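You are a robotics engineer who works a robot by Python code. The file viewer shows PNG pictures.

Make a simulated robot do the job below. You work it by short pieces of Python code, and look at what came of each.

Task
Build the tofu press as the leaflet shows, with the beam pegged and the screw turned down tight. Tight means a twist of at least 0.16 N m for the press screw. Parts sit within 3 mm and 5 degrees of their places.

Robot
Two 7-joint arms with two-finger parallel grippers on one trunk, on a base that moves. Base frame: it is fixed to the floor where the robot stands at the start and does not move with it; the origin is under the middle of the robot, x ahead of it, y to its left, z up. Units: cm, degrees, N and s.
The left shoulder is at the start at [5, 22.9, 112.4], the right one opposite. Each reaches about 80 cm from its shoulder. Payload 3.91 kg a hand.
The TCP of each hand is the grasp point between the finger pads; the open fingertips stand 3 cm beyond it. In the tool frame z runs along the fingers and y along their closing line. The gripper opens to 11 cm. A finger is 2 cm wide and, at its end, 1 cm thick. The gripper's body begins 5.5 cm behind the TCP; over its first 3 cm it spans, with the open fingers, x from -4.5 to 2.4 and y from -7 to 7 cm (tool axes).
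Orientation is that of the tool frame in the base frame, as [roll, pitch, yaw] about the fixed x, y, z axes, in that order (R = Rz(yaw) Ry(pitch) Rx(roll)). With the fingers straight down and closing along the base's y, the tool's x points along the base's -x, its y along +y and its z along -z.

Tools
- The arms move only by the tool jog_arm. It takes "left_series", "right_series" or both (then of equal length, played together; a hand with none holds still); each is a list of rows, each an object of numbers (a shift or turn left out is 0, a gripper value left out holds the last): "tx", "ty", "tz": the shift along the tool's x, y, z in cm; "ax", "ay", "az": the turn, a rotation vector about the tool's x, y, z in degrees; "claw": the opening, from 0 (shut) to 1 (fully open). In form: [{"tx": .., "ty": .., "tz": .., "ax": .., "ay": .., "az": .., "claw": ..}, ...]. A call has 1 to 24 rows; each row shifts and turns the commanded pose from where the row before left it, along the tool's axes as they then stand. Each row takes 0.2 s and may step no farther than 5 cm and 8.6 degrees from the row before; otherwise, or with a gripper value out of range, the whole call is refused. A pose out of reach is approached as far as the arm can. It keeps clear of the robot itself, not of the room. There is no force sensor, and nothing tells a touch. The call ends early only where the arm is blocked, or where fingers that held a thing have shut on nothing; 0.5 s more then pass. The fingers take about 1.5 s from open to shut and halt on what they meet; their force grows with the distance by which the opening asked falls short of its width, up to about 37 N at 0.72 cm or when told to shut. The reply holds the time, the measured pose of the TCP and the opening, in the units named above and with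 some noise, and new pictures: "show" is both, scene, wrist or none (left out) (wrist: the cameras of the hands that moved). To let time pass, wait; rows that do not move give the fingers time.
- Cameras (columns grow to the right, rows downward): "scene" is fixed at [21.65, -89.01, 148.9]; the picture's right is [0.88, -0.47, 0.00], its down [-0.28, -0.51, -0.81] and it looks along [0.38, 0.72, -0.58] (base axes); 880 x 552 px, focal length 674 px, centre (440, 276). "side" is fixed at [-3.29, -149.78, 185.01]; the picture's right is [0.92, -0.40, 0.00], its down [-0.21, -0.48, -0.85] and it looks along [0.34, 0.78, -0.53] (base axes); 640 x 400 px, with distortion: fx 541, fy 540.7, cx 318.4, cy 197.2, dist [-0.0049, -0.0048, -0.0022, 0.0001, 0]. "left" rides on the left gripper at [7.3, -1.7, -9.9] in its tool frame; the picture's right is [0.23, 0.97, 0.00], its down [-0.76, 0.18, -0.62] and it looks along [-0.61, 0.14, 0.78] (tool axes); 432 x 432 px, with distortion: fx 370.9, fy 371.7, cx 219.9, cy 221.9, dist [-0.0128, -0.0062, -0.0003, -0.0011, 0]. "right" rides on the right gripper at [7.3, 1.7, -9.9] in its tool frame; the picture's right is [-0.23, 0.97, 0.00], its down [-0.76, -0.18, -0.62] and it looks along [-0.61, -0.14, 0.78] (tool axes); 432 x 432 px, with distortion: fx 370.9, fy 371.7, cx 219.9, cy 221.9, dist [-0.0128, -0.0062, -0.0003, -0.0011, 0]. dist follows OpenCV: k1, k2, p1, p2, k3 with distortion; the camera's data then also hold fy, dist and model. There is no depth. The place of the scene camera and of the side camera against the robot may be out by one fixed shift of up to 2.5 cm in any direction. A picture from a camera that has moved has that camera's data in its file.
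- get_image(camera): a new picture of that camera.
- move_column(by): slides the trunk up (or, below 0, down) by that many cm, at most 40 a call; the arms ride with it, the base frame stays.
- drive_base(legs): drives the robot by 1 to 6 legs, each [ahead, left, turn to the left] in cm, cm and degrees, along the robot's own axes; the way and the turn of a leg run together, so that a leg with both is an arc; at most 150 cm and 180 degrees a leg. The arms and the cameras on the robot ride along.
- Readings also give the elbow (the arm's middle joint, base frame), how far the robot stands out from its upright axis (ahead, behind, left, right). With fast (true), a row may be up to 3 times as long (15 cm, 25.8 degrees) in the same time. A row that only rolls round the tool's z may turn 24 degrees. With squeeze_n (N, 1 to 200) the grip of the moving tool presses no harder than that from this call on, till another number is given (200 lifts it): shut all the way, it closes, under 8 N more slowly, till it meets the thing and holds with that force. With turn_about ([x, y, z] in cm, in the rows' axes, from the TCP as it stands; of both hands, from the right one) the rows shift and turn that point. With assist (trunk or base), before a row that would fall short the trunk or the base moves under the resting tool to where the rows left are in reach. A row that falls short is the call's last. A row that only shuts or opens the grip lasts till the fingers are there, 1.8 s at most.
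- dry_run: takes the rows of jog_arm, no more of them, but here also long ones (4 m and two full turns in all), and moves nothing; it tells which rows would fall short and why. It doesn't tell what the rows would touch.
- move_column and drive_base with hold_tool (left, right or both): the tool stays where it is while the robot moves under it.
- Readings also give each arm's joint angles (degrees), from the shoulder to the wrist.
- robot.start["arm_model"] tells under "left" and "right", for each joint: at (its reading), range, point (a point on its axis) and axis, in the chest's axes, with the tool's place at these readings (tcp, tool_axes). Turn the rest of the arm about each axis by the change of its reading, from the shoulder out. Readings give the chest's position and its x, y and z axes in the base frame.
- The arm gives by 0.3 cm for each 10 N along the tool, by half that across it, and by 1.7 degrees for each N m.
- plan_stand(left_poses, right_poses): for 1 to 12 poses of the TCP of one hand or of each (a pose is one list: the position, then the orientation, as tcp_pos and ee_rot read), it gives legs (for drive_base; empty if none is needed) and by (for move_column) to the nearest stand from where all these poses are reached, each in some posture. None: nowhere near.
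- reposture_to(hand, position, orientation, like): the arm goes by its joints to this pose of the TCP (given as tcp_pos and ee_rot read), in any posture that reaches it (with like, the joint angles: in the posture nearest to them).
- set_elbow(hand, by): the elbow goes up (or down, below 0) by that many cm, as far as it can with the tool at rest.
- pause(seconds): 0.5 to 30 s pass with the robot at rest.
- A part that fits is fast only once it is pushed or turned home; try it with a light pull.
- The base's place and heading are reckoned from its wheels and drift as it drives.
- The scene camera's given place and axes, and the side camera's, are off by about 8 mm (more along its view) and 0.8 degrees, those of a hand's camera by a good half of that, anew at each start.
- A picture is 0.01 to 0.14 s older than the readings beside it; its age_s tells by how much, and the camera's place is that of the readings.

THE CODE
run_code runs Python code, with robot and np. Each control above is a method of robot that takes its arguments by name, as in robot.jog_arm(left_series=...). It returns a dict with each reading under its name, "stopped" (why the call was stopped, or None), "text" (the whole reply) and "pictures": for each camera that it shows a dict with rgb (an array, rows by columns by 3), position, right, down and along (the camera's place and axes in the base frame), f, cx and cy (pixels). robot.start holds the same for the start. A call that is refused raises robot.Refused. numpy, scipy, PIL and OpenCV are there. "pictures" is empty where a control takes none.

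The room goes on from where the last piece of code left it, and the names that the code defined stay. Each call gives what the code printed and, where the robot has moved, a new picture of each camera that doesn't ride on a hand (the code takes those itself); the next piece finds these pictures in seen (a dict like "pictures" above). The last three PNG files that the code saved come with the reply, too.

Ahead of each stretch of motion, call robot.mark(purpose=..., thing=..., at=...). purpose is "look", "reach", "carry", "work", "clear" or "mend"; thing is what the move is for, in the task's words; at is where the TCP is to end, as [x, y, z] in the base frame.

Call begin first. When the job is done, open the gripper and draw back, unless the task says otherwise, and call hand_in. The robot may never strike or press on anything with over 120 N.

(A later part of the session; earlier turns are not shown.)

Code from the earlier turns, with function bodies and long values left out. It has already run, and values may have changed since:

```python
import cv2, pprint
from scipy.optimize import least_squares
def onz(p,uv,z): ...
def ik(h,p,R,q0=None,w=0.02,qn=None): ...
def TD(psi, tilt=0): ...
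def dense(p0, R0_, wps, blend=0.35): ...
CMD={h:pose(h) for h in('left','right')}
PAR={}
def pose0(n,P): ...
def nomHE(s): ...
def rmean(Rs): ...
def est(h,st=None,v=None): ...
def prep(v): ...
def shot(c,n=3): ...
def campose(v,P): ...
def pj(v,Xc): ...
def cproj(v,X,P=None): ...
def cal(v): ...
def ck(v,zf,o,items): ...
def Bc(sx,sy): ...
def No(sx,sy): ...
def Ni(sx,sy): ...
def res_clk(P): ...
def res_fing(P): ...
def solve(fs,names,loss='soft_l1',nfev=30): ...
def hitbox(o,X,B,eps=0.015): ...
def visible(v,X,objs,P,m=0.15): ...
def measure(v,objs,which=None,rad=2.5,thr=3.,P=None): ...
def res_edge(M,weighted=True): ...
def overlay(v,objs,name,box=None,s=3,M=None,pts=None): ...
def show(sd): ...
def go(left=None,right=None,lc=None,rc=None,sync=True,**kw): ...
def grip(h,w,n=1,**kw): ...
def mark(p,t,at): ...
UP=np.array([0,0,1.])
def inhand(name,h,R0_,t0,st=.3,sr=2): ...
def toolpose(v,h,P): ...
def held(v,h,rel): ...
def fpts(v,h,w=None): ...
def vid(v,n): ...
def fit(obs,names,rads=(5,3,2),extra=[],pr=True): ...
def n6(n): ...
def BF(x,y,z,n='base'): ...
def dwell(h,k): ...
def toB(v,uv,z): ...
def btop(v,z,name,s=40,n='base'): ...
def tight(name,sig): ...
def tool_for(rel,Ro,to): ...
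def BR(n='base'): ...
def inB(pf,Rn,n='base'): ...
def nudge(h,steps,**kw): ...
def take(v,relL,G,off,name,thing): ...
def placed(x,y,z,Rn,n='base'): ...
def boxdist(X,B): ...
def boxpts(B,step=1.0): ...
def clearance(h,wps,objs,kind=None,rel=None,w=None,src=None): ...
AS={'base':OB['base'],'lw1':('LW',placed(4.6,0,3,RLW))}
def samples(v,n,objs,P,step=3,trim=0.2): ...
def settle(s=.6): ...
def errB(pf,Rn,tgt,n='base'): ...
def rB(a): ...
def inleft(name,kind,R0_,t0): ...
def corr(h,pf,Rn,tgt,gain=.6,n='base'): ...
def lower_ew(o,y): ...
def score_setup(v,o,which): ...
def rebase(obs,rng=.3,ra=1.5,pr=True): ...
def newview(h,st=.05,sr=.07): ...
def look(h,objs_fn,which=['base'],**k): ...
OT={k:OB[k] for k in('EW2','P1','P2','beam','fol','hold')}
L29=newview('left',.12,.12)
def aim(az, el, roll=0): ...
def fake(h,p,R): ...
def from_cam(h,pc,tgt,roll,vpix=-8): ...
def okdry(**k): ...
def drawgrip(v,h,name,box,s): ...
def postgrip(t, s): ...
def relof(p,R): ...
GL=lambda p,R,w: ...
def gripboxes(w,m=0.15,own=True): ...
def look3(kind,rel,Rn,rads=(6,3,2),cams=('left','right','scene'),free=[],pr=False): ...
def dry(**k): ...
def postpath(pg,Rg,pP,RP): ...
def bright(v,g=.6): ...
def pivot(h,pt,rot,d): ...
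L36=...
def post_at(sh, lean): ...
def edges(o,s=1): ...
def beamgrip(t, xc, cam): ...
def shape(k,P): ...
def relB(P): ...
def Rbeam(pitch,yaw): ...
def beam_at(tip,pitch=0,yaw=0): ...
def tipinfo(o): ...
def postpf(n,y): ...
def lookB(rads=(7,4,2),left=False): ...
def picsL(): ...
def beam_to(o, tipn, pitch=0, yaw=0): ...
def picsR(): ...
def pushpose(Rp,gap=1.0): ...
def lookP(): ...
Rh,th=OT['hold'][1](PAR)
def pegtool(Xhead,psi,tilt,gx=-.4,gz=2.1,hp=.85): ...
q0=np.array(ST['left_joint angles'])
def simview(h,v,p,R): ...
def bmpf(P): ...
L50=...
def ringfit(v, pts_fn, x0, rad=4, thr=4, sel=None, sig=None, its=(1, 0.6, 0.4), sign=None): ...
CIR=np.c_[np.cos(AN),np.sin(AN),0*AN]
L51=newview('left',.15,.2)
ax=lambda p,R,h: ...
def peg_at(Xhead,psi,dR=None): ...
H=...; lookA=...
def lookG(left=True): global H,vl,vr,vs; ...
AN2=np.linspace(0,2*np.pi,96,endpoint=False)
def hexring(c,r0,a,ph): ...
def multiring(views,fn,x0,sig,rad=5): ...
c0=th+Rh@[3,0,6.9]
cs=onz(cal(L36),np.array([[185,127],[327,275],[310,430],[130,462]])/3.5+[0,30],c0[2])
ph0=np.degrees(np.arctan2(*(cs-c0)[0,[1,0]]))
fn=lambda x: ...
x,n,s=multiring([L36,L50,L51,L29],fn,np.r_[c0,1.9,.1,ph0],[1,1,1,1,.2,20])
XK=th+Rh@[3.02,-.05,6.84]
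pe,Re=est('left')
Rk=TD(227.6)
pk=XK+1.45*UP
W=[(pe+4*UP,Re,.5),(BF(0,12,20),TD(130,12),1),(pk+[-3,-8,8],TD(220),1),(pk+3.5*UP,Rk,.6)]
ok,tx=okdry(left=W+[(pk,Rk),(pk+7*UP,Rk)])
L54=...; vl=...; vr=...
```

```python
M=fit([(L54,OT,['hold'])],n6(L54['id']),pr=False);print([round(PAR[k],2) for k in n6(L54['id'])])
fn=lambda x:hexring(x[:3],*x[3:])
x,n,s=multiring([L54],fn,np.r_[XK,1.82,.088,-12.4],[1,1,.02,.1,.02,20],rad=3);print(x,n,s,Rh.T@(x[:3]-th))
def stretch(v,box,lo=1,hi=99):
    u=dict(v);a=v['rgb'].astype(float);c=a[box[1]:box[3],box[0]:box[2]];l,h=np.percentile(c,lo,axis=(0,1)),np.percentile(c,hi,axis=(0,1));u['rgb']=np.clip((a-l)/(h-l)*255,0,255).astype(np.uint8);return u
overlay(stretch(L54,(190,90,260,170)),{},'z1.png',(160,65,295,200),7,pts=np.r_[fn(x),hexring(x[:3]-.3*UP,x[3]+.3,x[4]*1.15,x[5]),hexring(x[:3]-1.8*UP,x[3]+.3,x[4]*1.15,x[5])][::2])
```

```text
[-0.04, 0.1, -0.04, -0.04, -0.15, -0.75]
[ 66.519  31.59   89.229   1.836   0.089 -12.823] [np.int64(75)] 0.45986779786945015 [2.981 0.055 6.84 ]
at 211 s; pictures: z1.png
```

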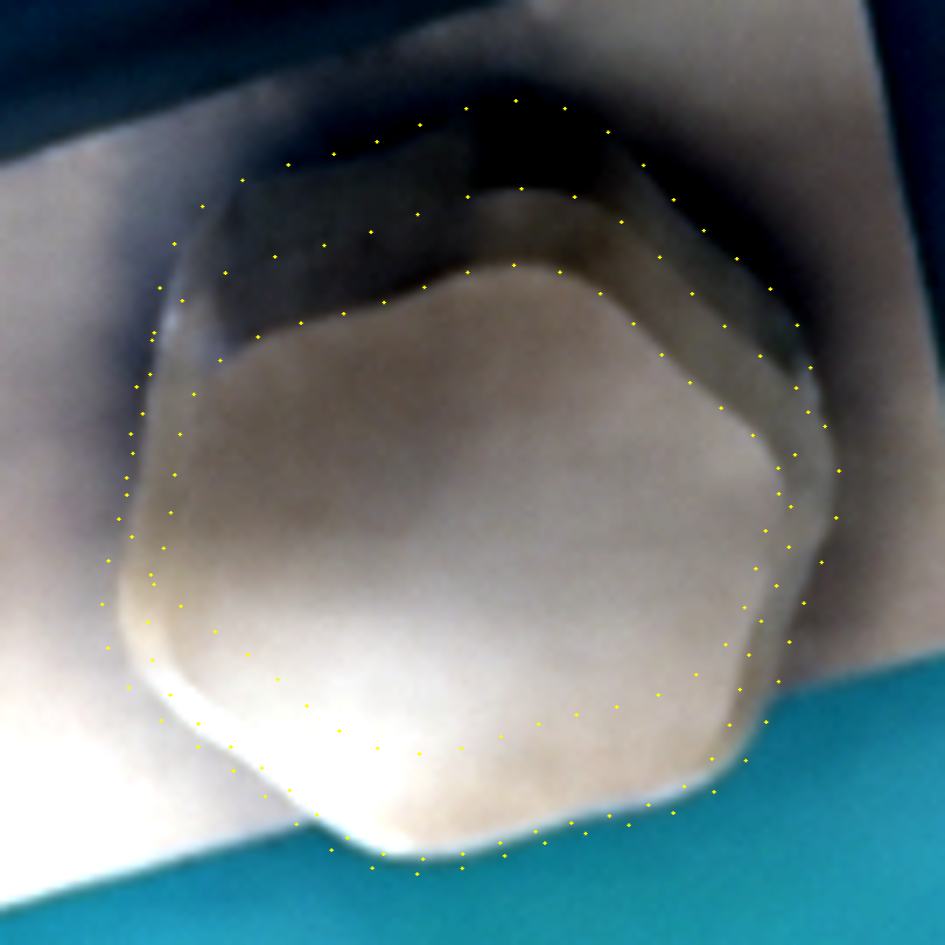

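```python
XK=x[:3]+[.01,-.01,0];pt,Rt=toolpose(L54,'left',PAR);pe,Re=est('left')
tg=pe+(XK+1.4*UP-pt);Rgg=TD(227.2)@Rt.T@Re
mark('reach','screw',tg)
r=go(left=[(tg,Rgg,.25)])
def knobfit(v,z=1.4,zs=.3):
    pt,Rt=toolpose(v,'left',PAR)
    fn=lambda x:hexring(x[:3],1.82,.089,x[3])@Rt.T+pt
    x,n,s=multiring([v],fn,np.r_[0,0,z,0],[1,1,zs,20],rad=6);print('knob in tool',x.round(2),n,round(s,2));return x,fn(x)
L55=newview('left',.15,.2);M=fit([(L55,OT,['hold'])],n6(L55['id']),pr=False);pt,Rt=toolpose(L55,'left',PAR);gp=Rt.T@(XK-pt);print(gp,Rt.T@UP)
xk,pts=knobfit(L55)
overlay(bright(L55,.9),{},'z1.png',(100,50,350,300),4,pts=pts[::2])
if abs(gp[0])<.15 and abs(gp[1])<.2 and abs(gp[2]-1.4)<.3:
    r=grip('left',0,squeeze_n=20)
    L56=newview('left',.15,.2);xk,pts=knobfit(L56)
    overlay(bright(L56,.9),{},'z2.png',(100,50,350,300),4,pts=pts[::2])
```

```text
rows 3 t 211.8 stopped None chest [11.01, -17.73, 112.52]
  left [66.434 31.246 90.526] err [-0.191 -0.277 -0.09 ] [-0.31 -0.18  0.04] w 6.54 q [108.7, 79.1, -119.7, 67.4, -82.2, 80.9, 49.7] el [36.71, 30.45, 114.06]
[ 0.216 -0.022  1.368] [ 0.001  0.009 -1.   ]
knob in tool [ 0.18 -0.    1.5   0.02] [np.int64(95)] 0.79
at 212 s; pictures: scene, side, z1.png
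```

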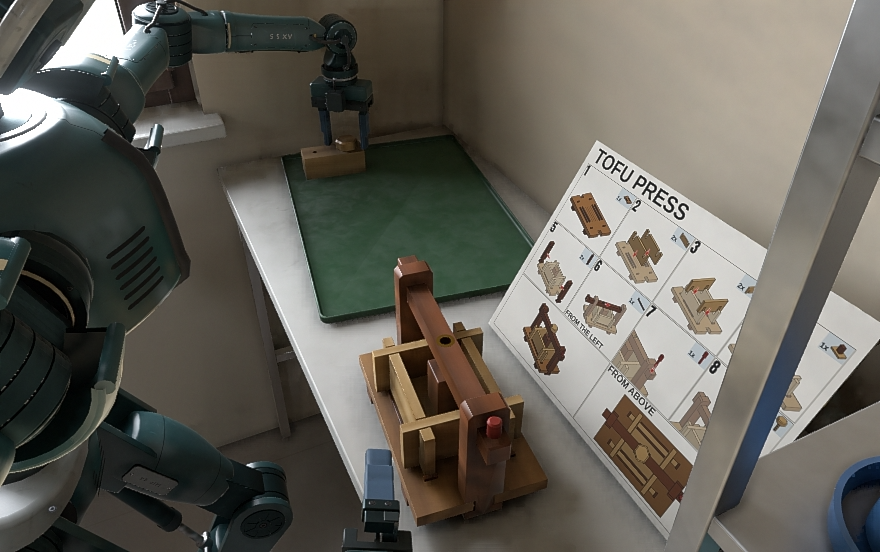

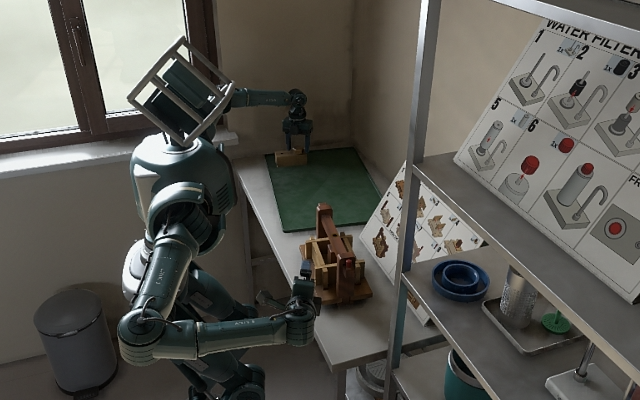

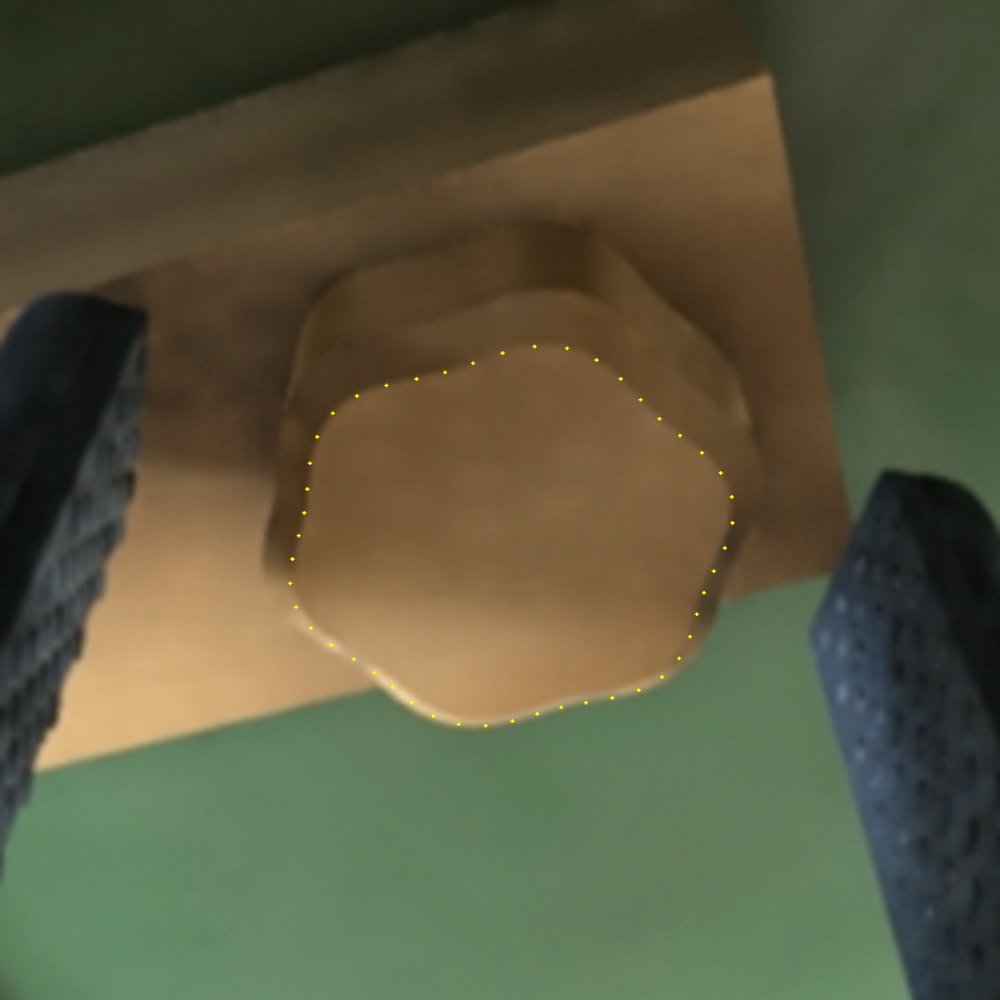

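```python
mark('reach','screw',CMD['left'][0]+Rt@[.22,0,0])
r=nudge('left',[(Rt@[.22,0,.05],.1)],lc=5.2)
r=grip('left',0,squeeze_n=20)
L56=newview('left',.15,.2);xk,pts=knobfit(L56)
overlay(bright(L56,.9),{},'z1.png',(100,50,350,300),4,pts=pts[::2])
if 3.7<r['left_width']<4.4:
    mark('carry','screw',CMD['left'][0]+6.5*UP)
    r=nudge('left',[(1*UP,.12),(5.5*UP,.35)])
    L57=newview('left',.15,.2);xk,pts=knobfit(L57);vs=newview('scene');pe,Re=est('left')
    overlay(bright(L57,.9),OT,'z2.png',(0,0,432,432),2,pts=pts[::2])
    overlay(bright(vs,.7),OT,'z3.png',(295,95,385,185),10,pts=[pe+Re@[0,0,1.4+h] for h in(0,2,4,5,6,7)])
```

```text
rows 1 t 212.6 stopped None chest [11.01, -17.73, 112.52]
  left [66.607 31.391 90.457] err [-0.167 -0.294 -0.109] [-0.35 -0.21  0.07] w 5.25 q [108.3, 78.7, -119.6, 66.5, -81.8, 80.7, 49.2] el [36.88, 30.2, 113.83]
grip left t 213.7 None w 4.07 moved [0.047 0.109 0.036] [ 0.05  0.02 -0.  ]
knob in tool [-0.1   0.02  1.44 -0.32] [np.int64(94)] 0.72
rows 6 t 215.3 stopped None chest [11.01, -17.74, 112.52]
  left [66.672 31.654 97.099] err [-0.102 -0.031  0.033] [-0.29 -0.18  0.05] w 4.07 q [114.9, 78.8, -114.7, 65.8, -85.5, 91.7, 49.0] el [36.73, 30.03, 115.09]
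knob in tool [-0.08  0.01  1.4  -0.69] [np.int64(89)] 0.64
at 215 s; pictures: scene, side, z1.png, z2.png, z3.png
```

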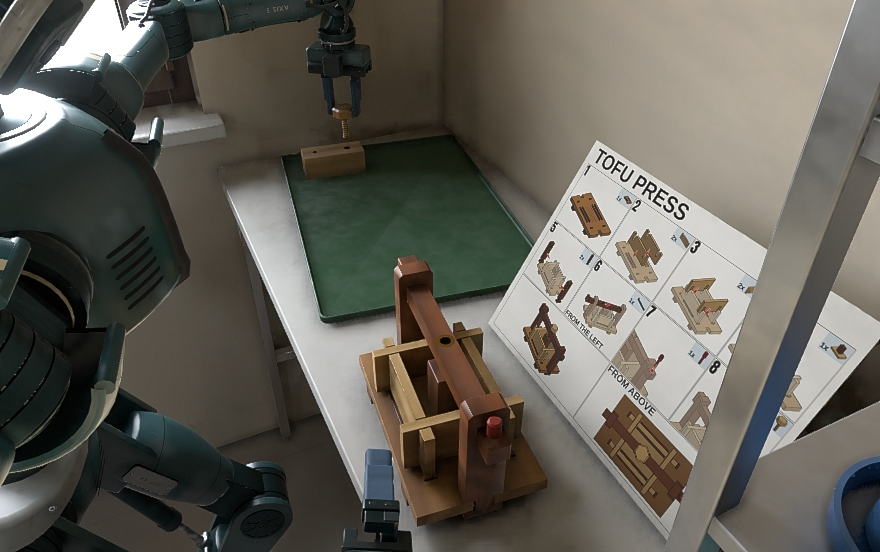

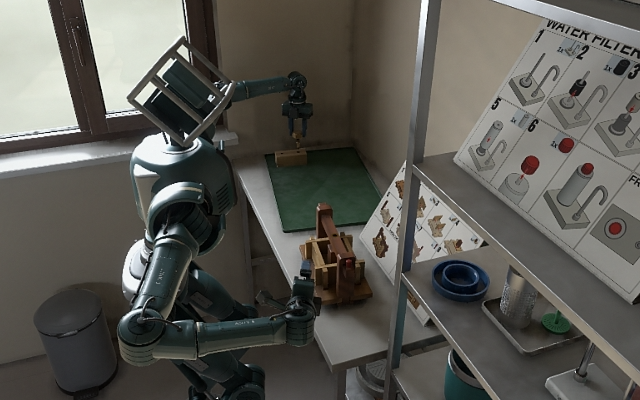

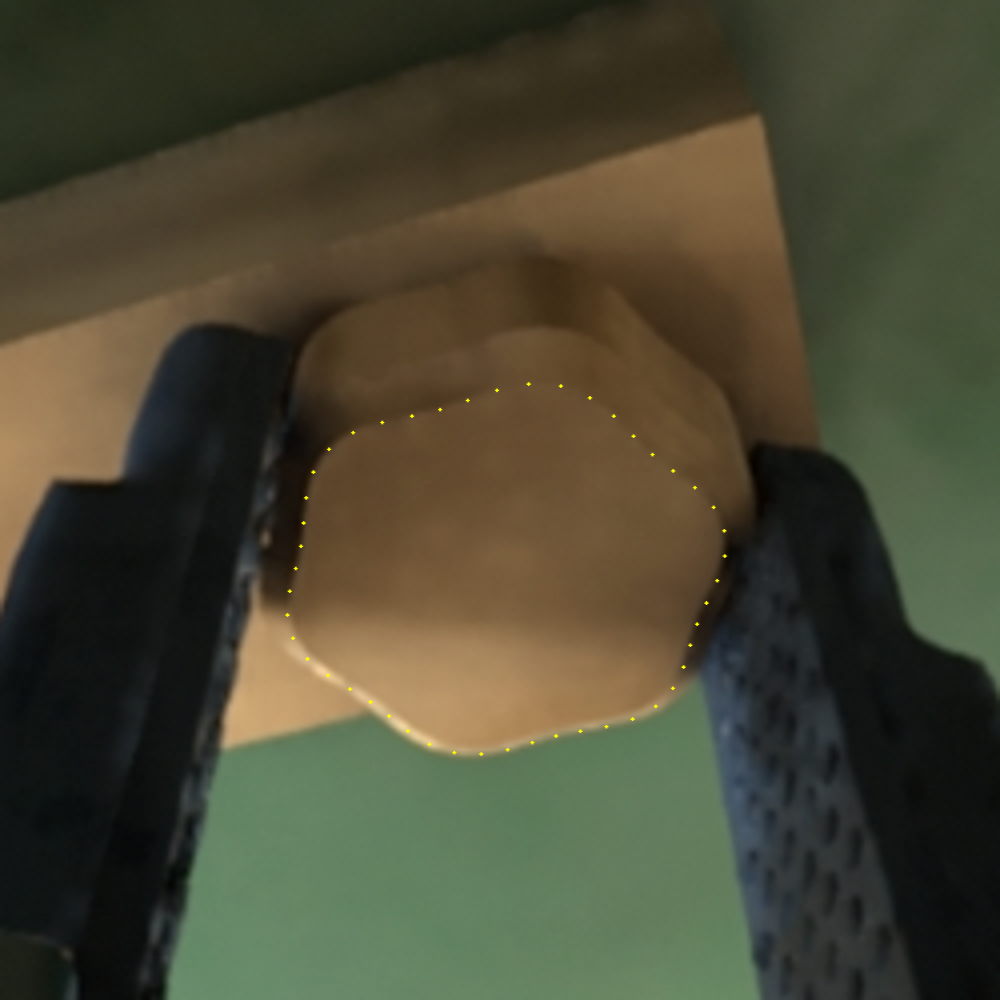

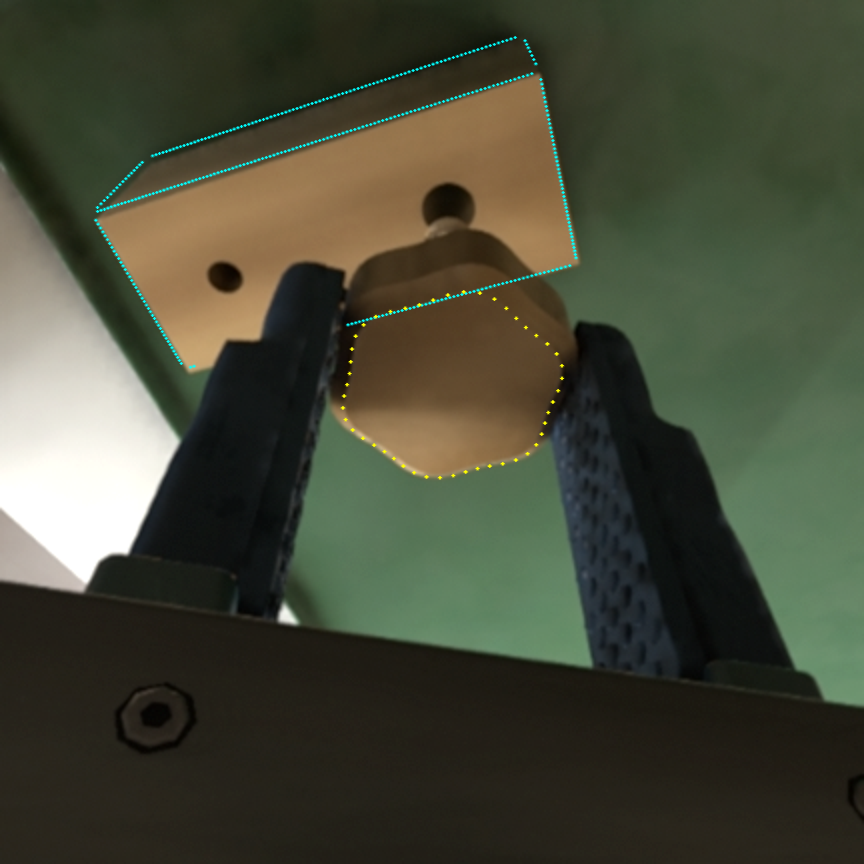

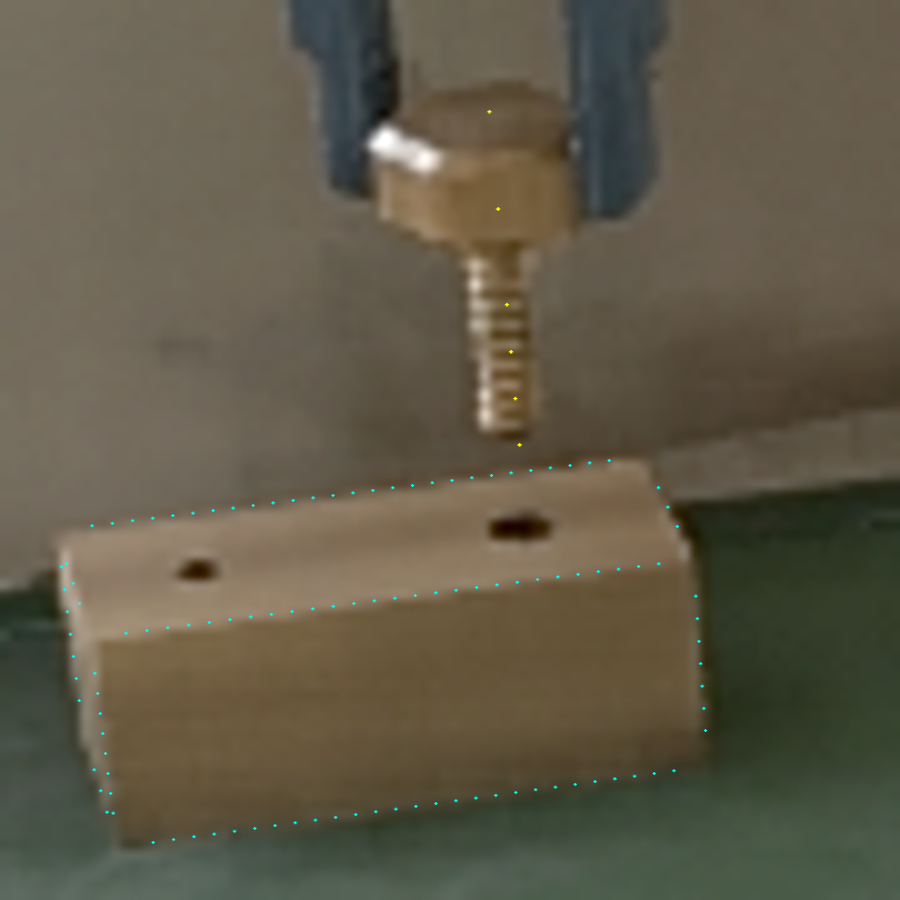

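```python
Rs=TD(254)
W=[(np.array([64.5,22,102.5]),TD(230),.9),(BF(0,16,23.5),TD(248),1),(BF(0,2,22.8),Rs,.8),(BF(0,-.12,20.5)+Rs@[.08,0,0],Rs,.35)]
at,T=dense(*est('left'),W);tp=np.array([(at(u)[0]+at(u)[1]@[0,0,8]-BF(0,0,0))@BR() for u in np.linspace(0,1,60)]);print(tp[(tp[:,1]<20)].round(1)[::2].tolist())
ok,tx=okdry(left=W);print(tx)
print(okdry(left=W+[(BF(0,0,19-i*.3),TD(254-55*i)) for i in range(1,7)]))
print(okdry(left=W+[(BF(0,0,15),TD(254-55*i)) for i in range(0,7)]))
if ok:
    mark('carry','screw',W[-1][0])
    r=go(left=W)
    def lookS(left=False,sv=True):
        global vl,vr,vs,H
        vl,vr,vs=lookA(left)
        pe,Re=toolpose(vl,'left',PAR);Rb_,tb_=bmpf(PAR);H=tb_+Rb_@[0,0,2.39];sx=lambda h:pe+Re@[-.08,0.01,h]
        pts=[sx(h) for h in(1.4,3.4,5,6,7,8)]+list(H+.65*CIR[::4])
        print('tip',((sx(8)-H)@BR()).round(2),'top',((sx(1.4)-H)@BR()).round(2))
        overlay(bright(vl,.8),AS,'z1.png',(0,0,432,432),2,pts=pts)
        overlay(bright(vr,.8),{},'z2.png',(255,50,432,160),6,pts=pts)
        overlay(bright(vs,.7),{},'z3.png',(395,260,495,380),8,pts=pts)
    lookS()
```

```text
[[0.3, 18.7, 15.0], [0.1, 16.1, 15.2], [0.0, 13.6, 15.3], [0.0, 11.2, 15.3], [-0.0, 8.9, 15.1], [-0.0, 6.6, 15.0], [0.0, 4.6, 14.9], [0.0, 2.9, 14.6], [0.0, 1.6, 14.0], [0.0, 0.6, 13.3], [0.0, -0.0, 12.5]]
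every row is in reach
(True, 'every row is in reach')
(True, 'every row is in reach')
rows 19 t 219.5 stopped None chest [10.87, -17.73, 112.53]
  left [ 49.346 -38.447 105.508] err [-0.16  -0.118 -0.157] [ 0.07 -0.03  0.14] w 4.07 q [118.2, -5.3, -103.7, 73.1, -58.3, 84.1, 162.4] el [46.85, -8.81, 126.45]
base [49.51, -38.29, -10.62] ('v220', [0.0, 0.0, 0.0, 0.0, 0.0, 0.0]) ('v221', [-0.06, -0.03, 0.11, -0.15, -0.04, -0.08]) ('p1', [-0.03, -0.02, 0.03, -0.12, 0.21, 0.08]) ('p2', [-0.05, 0.04, 0.02, 0.42, 0.03, 0.49]) ('bm', [-0.01, -0.14, 0.01, -0.17, 0.12, 0.06]) rms 0.48
tip [-0.12 -0.15  0.89] top [-0.12 -0.17  7.49]
at 219 s; pictures: scene, side, z1.png, z2.png, z3.png
```

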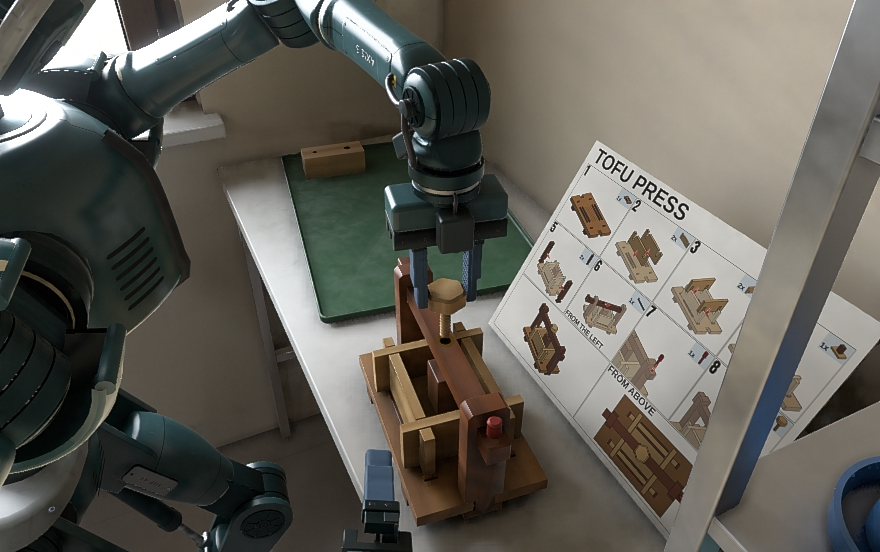

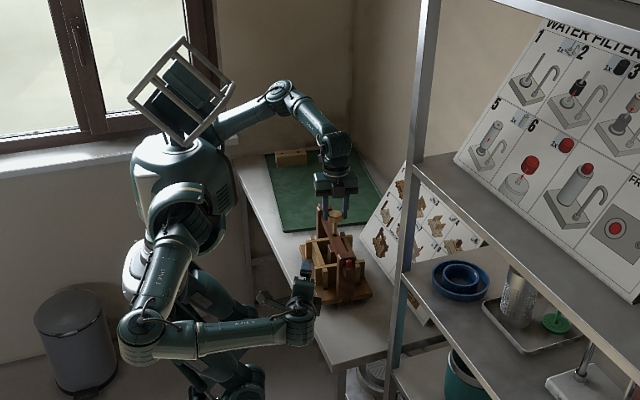

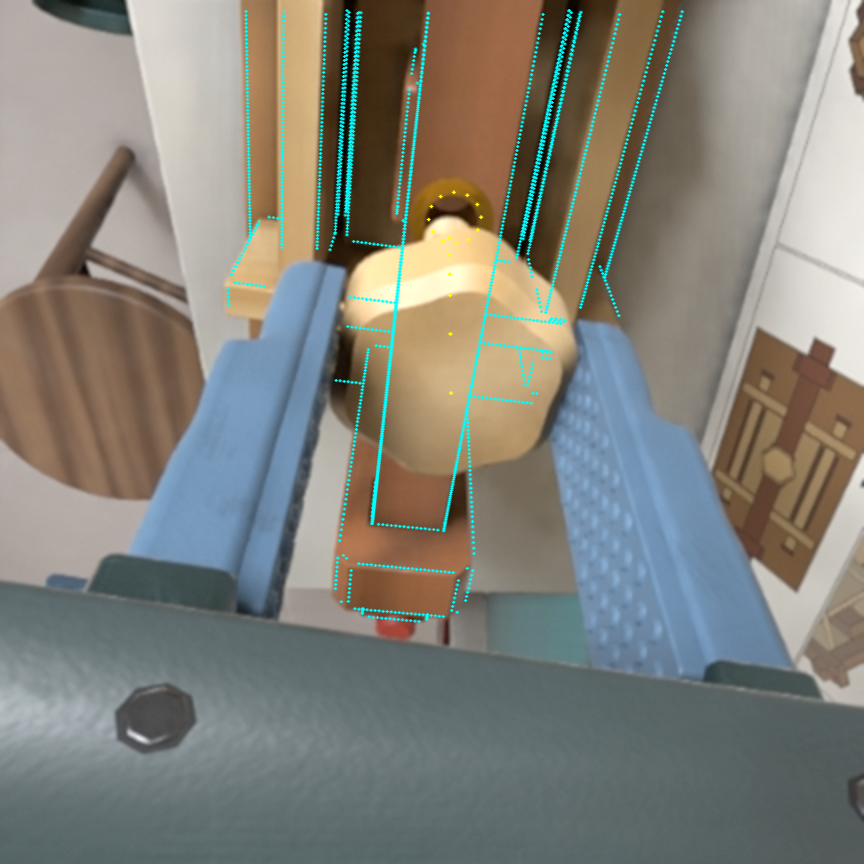

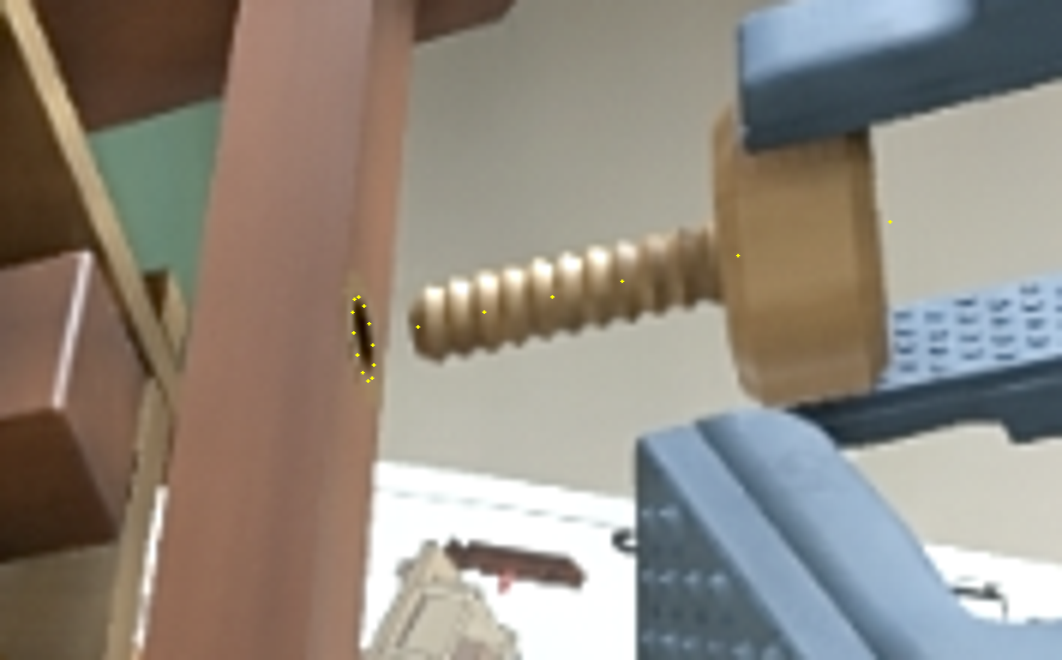

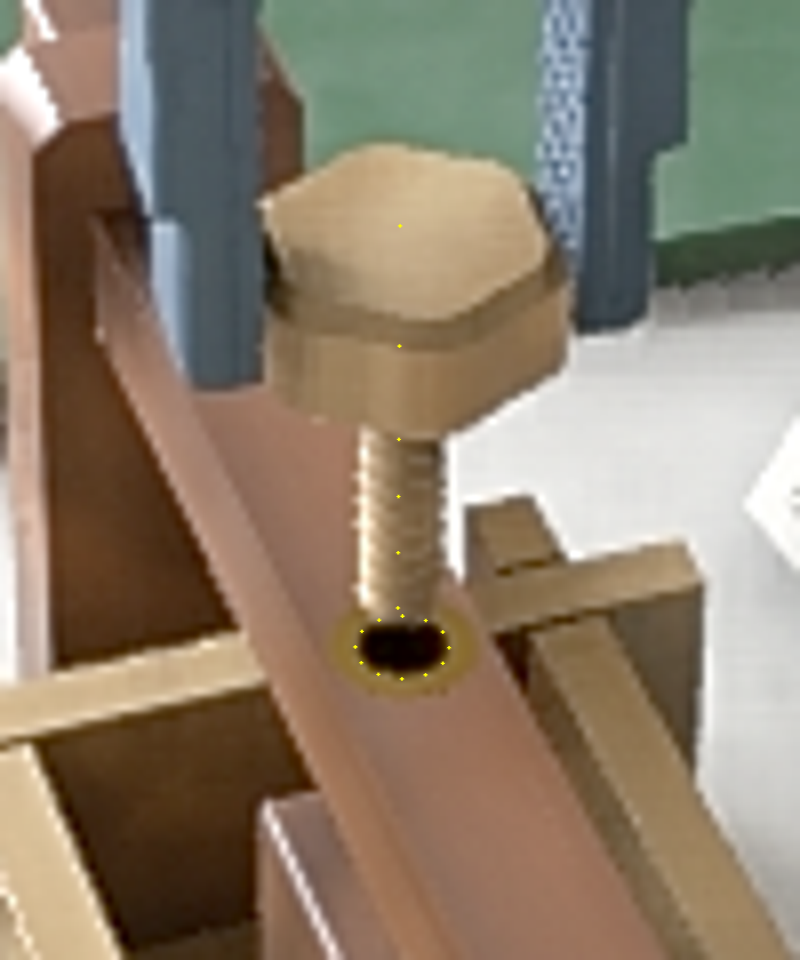

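```python
d=BR()@[.13,.15,-.65]
mark('carry','screw',CMD['left'][0]+d)
r=nudge('left',[(d,.08)])
def lookS(left=False):
    global vl,vr,vs,H,xk
    vl,vr,vs=lookA(left)
    xk,kp=knobfit(vl,1.45,.1)
    pe,Re=toolpose(vl,'left',PAR);Rb_,tb_=bmpf(PAR);H=tb_+Rb_@[0,0,2.39];sx=lambda h:pe+Re@[-.08,0.01,h]
    pts=[sx(h) for h in(1.5,3.5,5,6,7,8.1)]+list(H+.65*CIR[::4])
    print('tip',((sx(8.1)-H)@BR()).round(2),'top',((sx(1.5)-H)@BR()).round(2))
    overlay(bright(vl,.9),{},'z1.png',(110,40,340,270),4,pts=pts+list(kp[::3]))
    overlay(bright(vr,.8),{},'z2.png',(255,50,432,160),6,pts=pts)
    overlay(bright(vs,.8),{},'z3.png',(395,260,495,380),8,pts=pts)
lookS()
```

```text
rows 2 t 220.2 stopped None chest [10.86, -17.73, 112.53]
  left [ 49.53  -38.405 104.811] err [-0.131 -0.2   -0.205] [ 0.11 -0.1   0.01] w 4.07 q [117.6, -5.2, -104.2, 73.6, -58.8, 83.4, 162.4] el [46.85, -8.57, 126.28]
base [49.51, -38.28, -10.63] ('v222', [0.0, 0.0, 0.0, 0.0, 0.0, 0.0]) ('v223', [-0.07, -0.03, 0.09, -0.09, -0.07, -0.1]) ('p1', [-0.03, -0.02, 0.02, -0.13, 0.21, 0.02]) ('p2', [-0.05, 0.04, 0.03, 0.46, 0.03, 0.51]) ('bm', [-0.02, -0.11, 0.03, -0.0, 0.16, 0.17]) rms 0.48
knob in tool [-0.14  0.03  1.53 -0.38] [np.int64(93)] 0.6
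tip [ 0.07 -0.05  0.07] top [ 0.06 -0.06  6.67]
at 220 s; pictures: scene, side, z1.png, z2.png, z3.png
```

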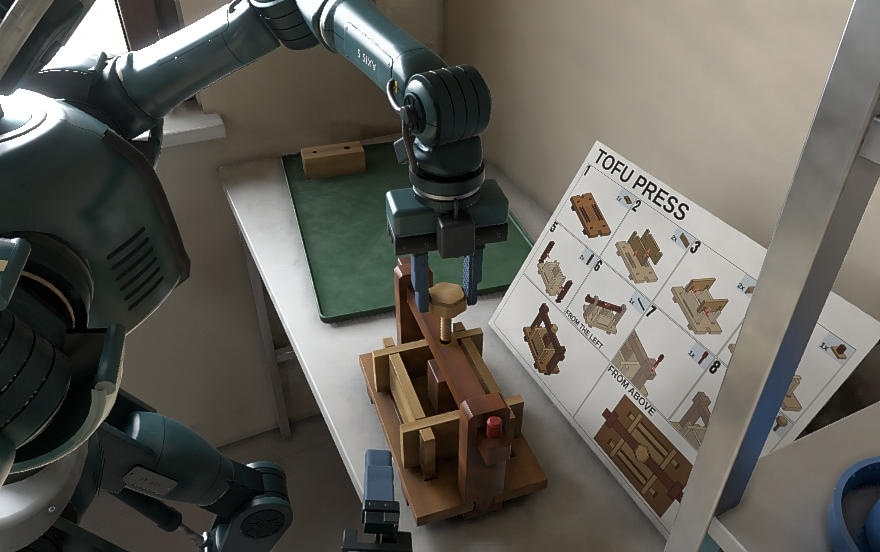

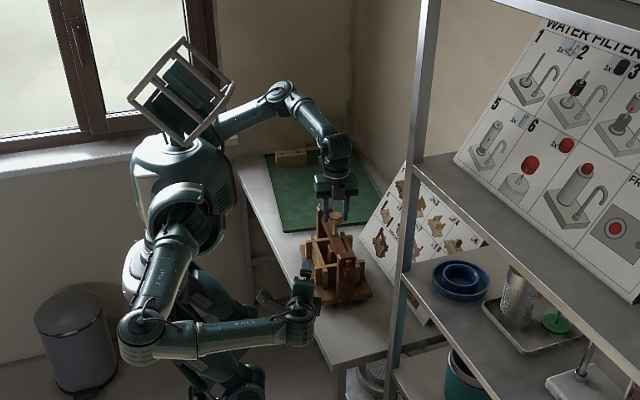

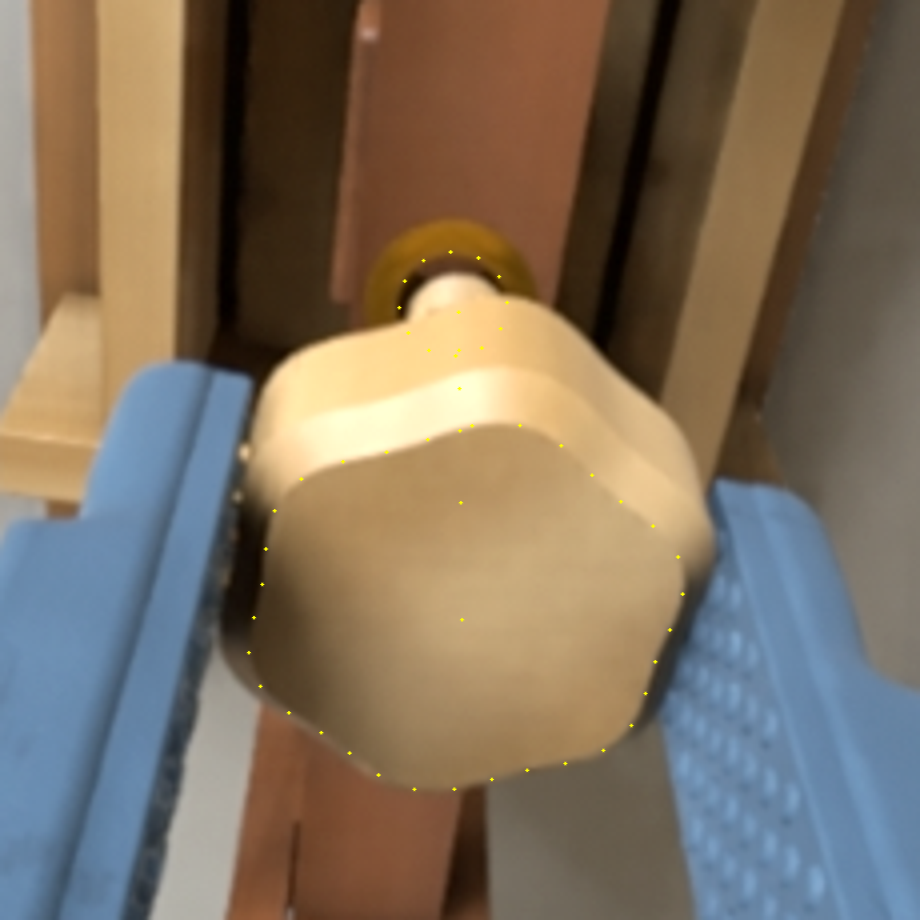

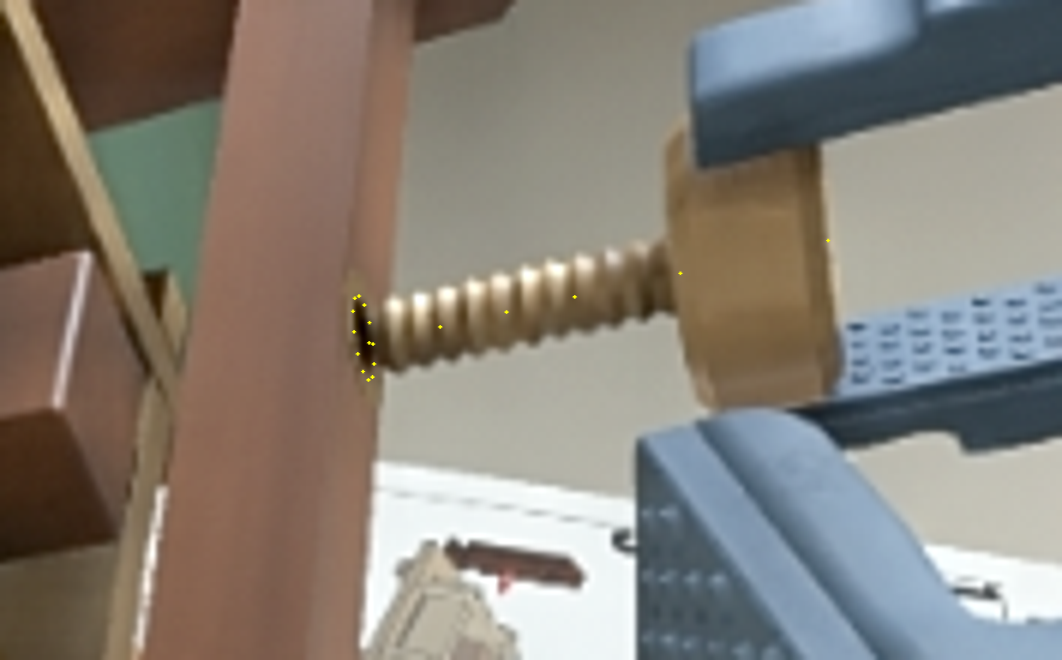

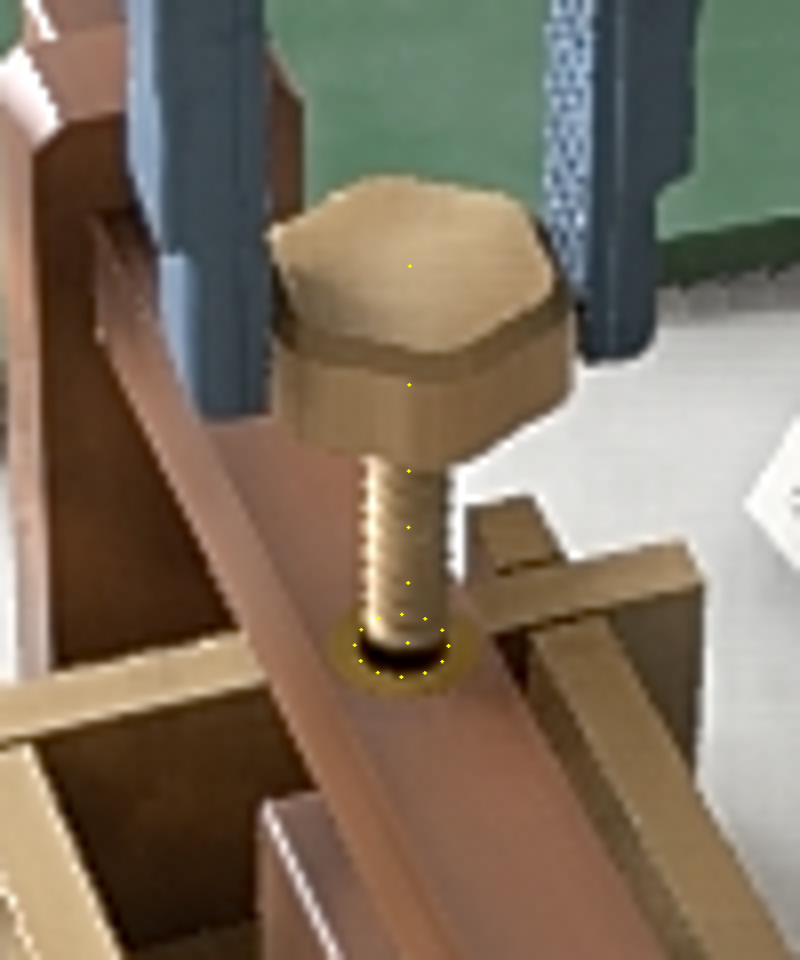

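```python
d=BR()@[-.05,.04,-.65]
mark('work','screw',CMD['left'][0]+d)
r=nudge('left',[(d,.06)])
lookS()
```

```text
rows 3 t 221.2 stopped None chest [10.86, -17.73, 112.53]
  left [ 49.561 -38.332 104.211] err [-0.058 -0.175 -0.155] [ 0.09 -0.04  0.1 ] w 4.07 q [117.1, -5.0, -104.6, 74.1, -59.2, 82.7, 162.6] el [47.22, -8.34, 125.89]
base [49.51, -38.28, -10.63] ('v224', [0.0, 0.0, 0.0, 0.0, 0.0, 0.0]) ('v225', [-0.06, -0.03, 0.1, -0.12, -0.03, -0.09]) ('p1', [-0.03, -0.01, 0.04, -0.14, 0.33, -0.17]) ('p2', [-0.04, 0.04, 0.02, 0.12, 0.01, 0.47]) ('bm', [0.01, -0.06, 0.02, -0.15, 0.55, 0.12]) rms 0.46
knob in tool [-0.14  0.03  1.53 -0.31] [np.int64(93)] 0.62
tip [-0.01 -0.06 -0.52] top [-0.01 -0.07  6.08]
at 221 s; pictures: scene, side, z1.png, z2.png, z3.png
```

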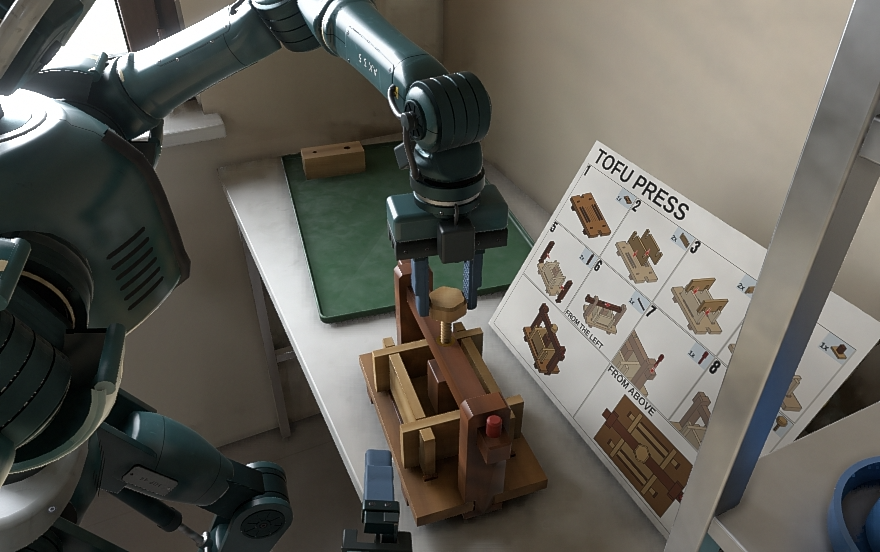

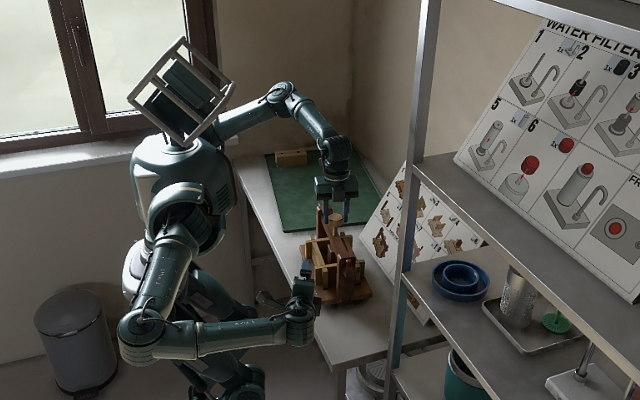

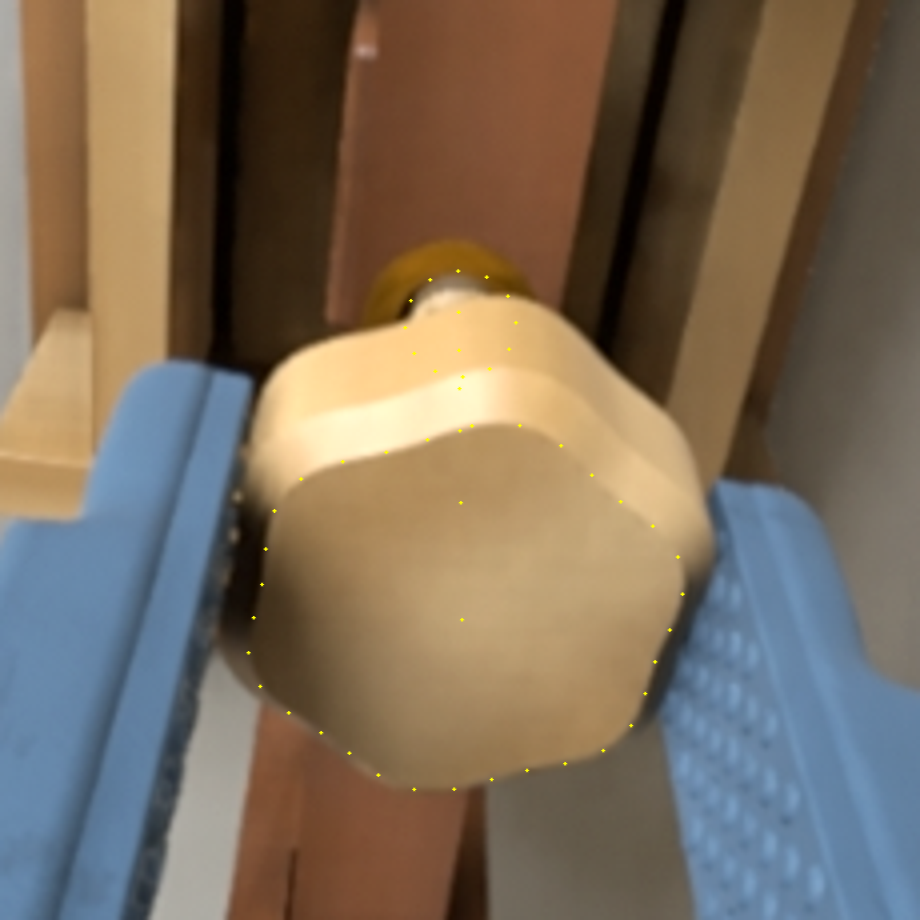

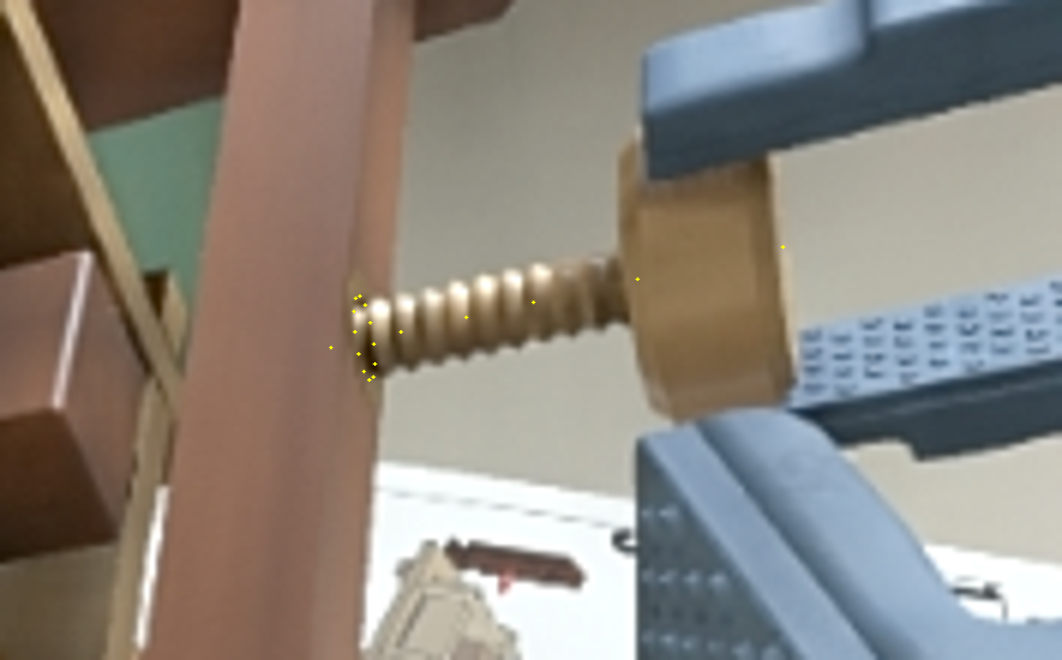

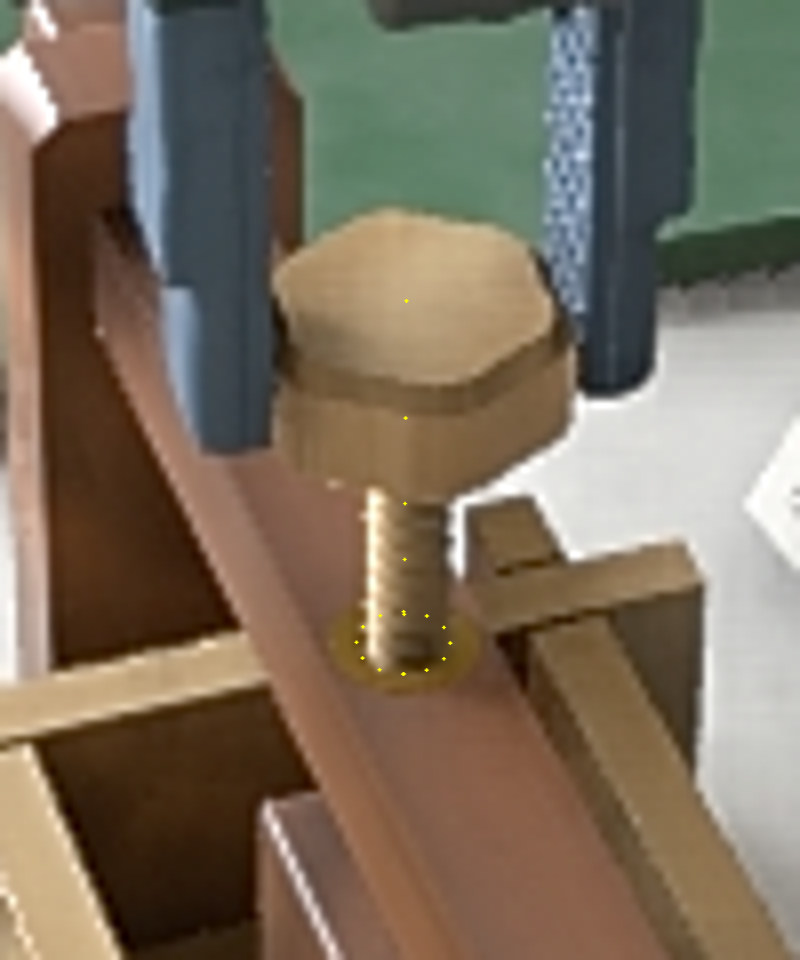

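```python
mark('work','screw',CMD['left'][0]-.8*UP)
e0=-.17
for i in range(9):
    r=nudge('left',[(-.35*UP,.08)])
    ez=est('left')[0][2]-CMD['left'][0][2]
    v=newview('left');xk,_=knobfit(v,1.45,.1)
    if ez-e0>.13 or xk[2]<1.4: break
lookS()
```

```text
rows 1 t 221.6 stopped None chest [10.82, -17.7, 112.54]
  left [ 49.541 -38.29  104.074] err [-0.079 -0.133  0.059] [ 0.01 -0.    0.03] w 4.07 q [117.0, -5.0, -104.7, 74.2, -59.2, 82.5, 162.6] el [47.16, -8.31, 126.08]
knob in tool [-0.13  0.03  1.52 -0.15] [np.int64(94)] 0.63
base [49.51, -38.28, -10.61] ('v227', [0.0, 0.0, 0.0, 0.0, 0.0, 0.0]) ('v228', [-0.06, -0.04, 0.1, -0.12, -0.06, -0.08]) ('p1', [-0.03, -0.01, 0.04, -0.05, 0.19, -0.24]) ('p2', [-0.04, 0.04, 0.02, 0.13, 0.13, 0.36]) ('bm', [0.04, -0.09, 0.01, -0.2, 0.24, -0.09]) rms 0.48
knob in tool [-0.14  0.03  1.53 -0.27] [np.int64(94)] 0.63
tip [-0.03 -0.03 -0.65] top [-0.03 -0.03  5.95]
at 222 s; pictures: scene, side, z1.png, z2.png, z3.png
```

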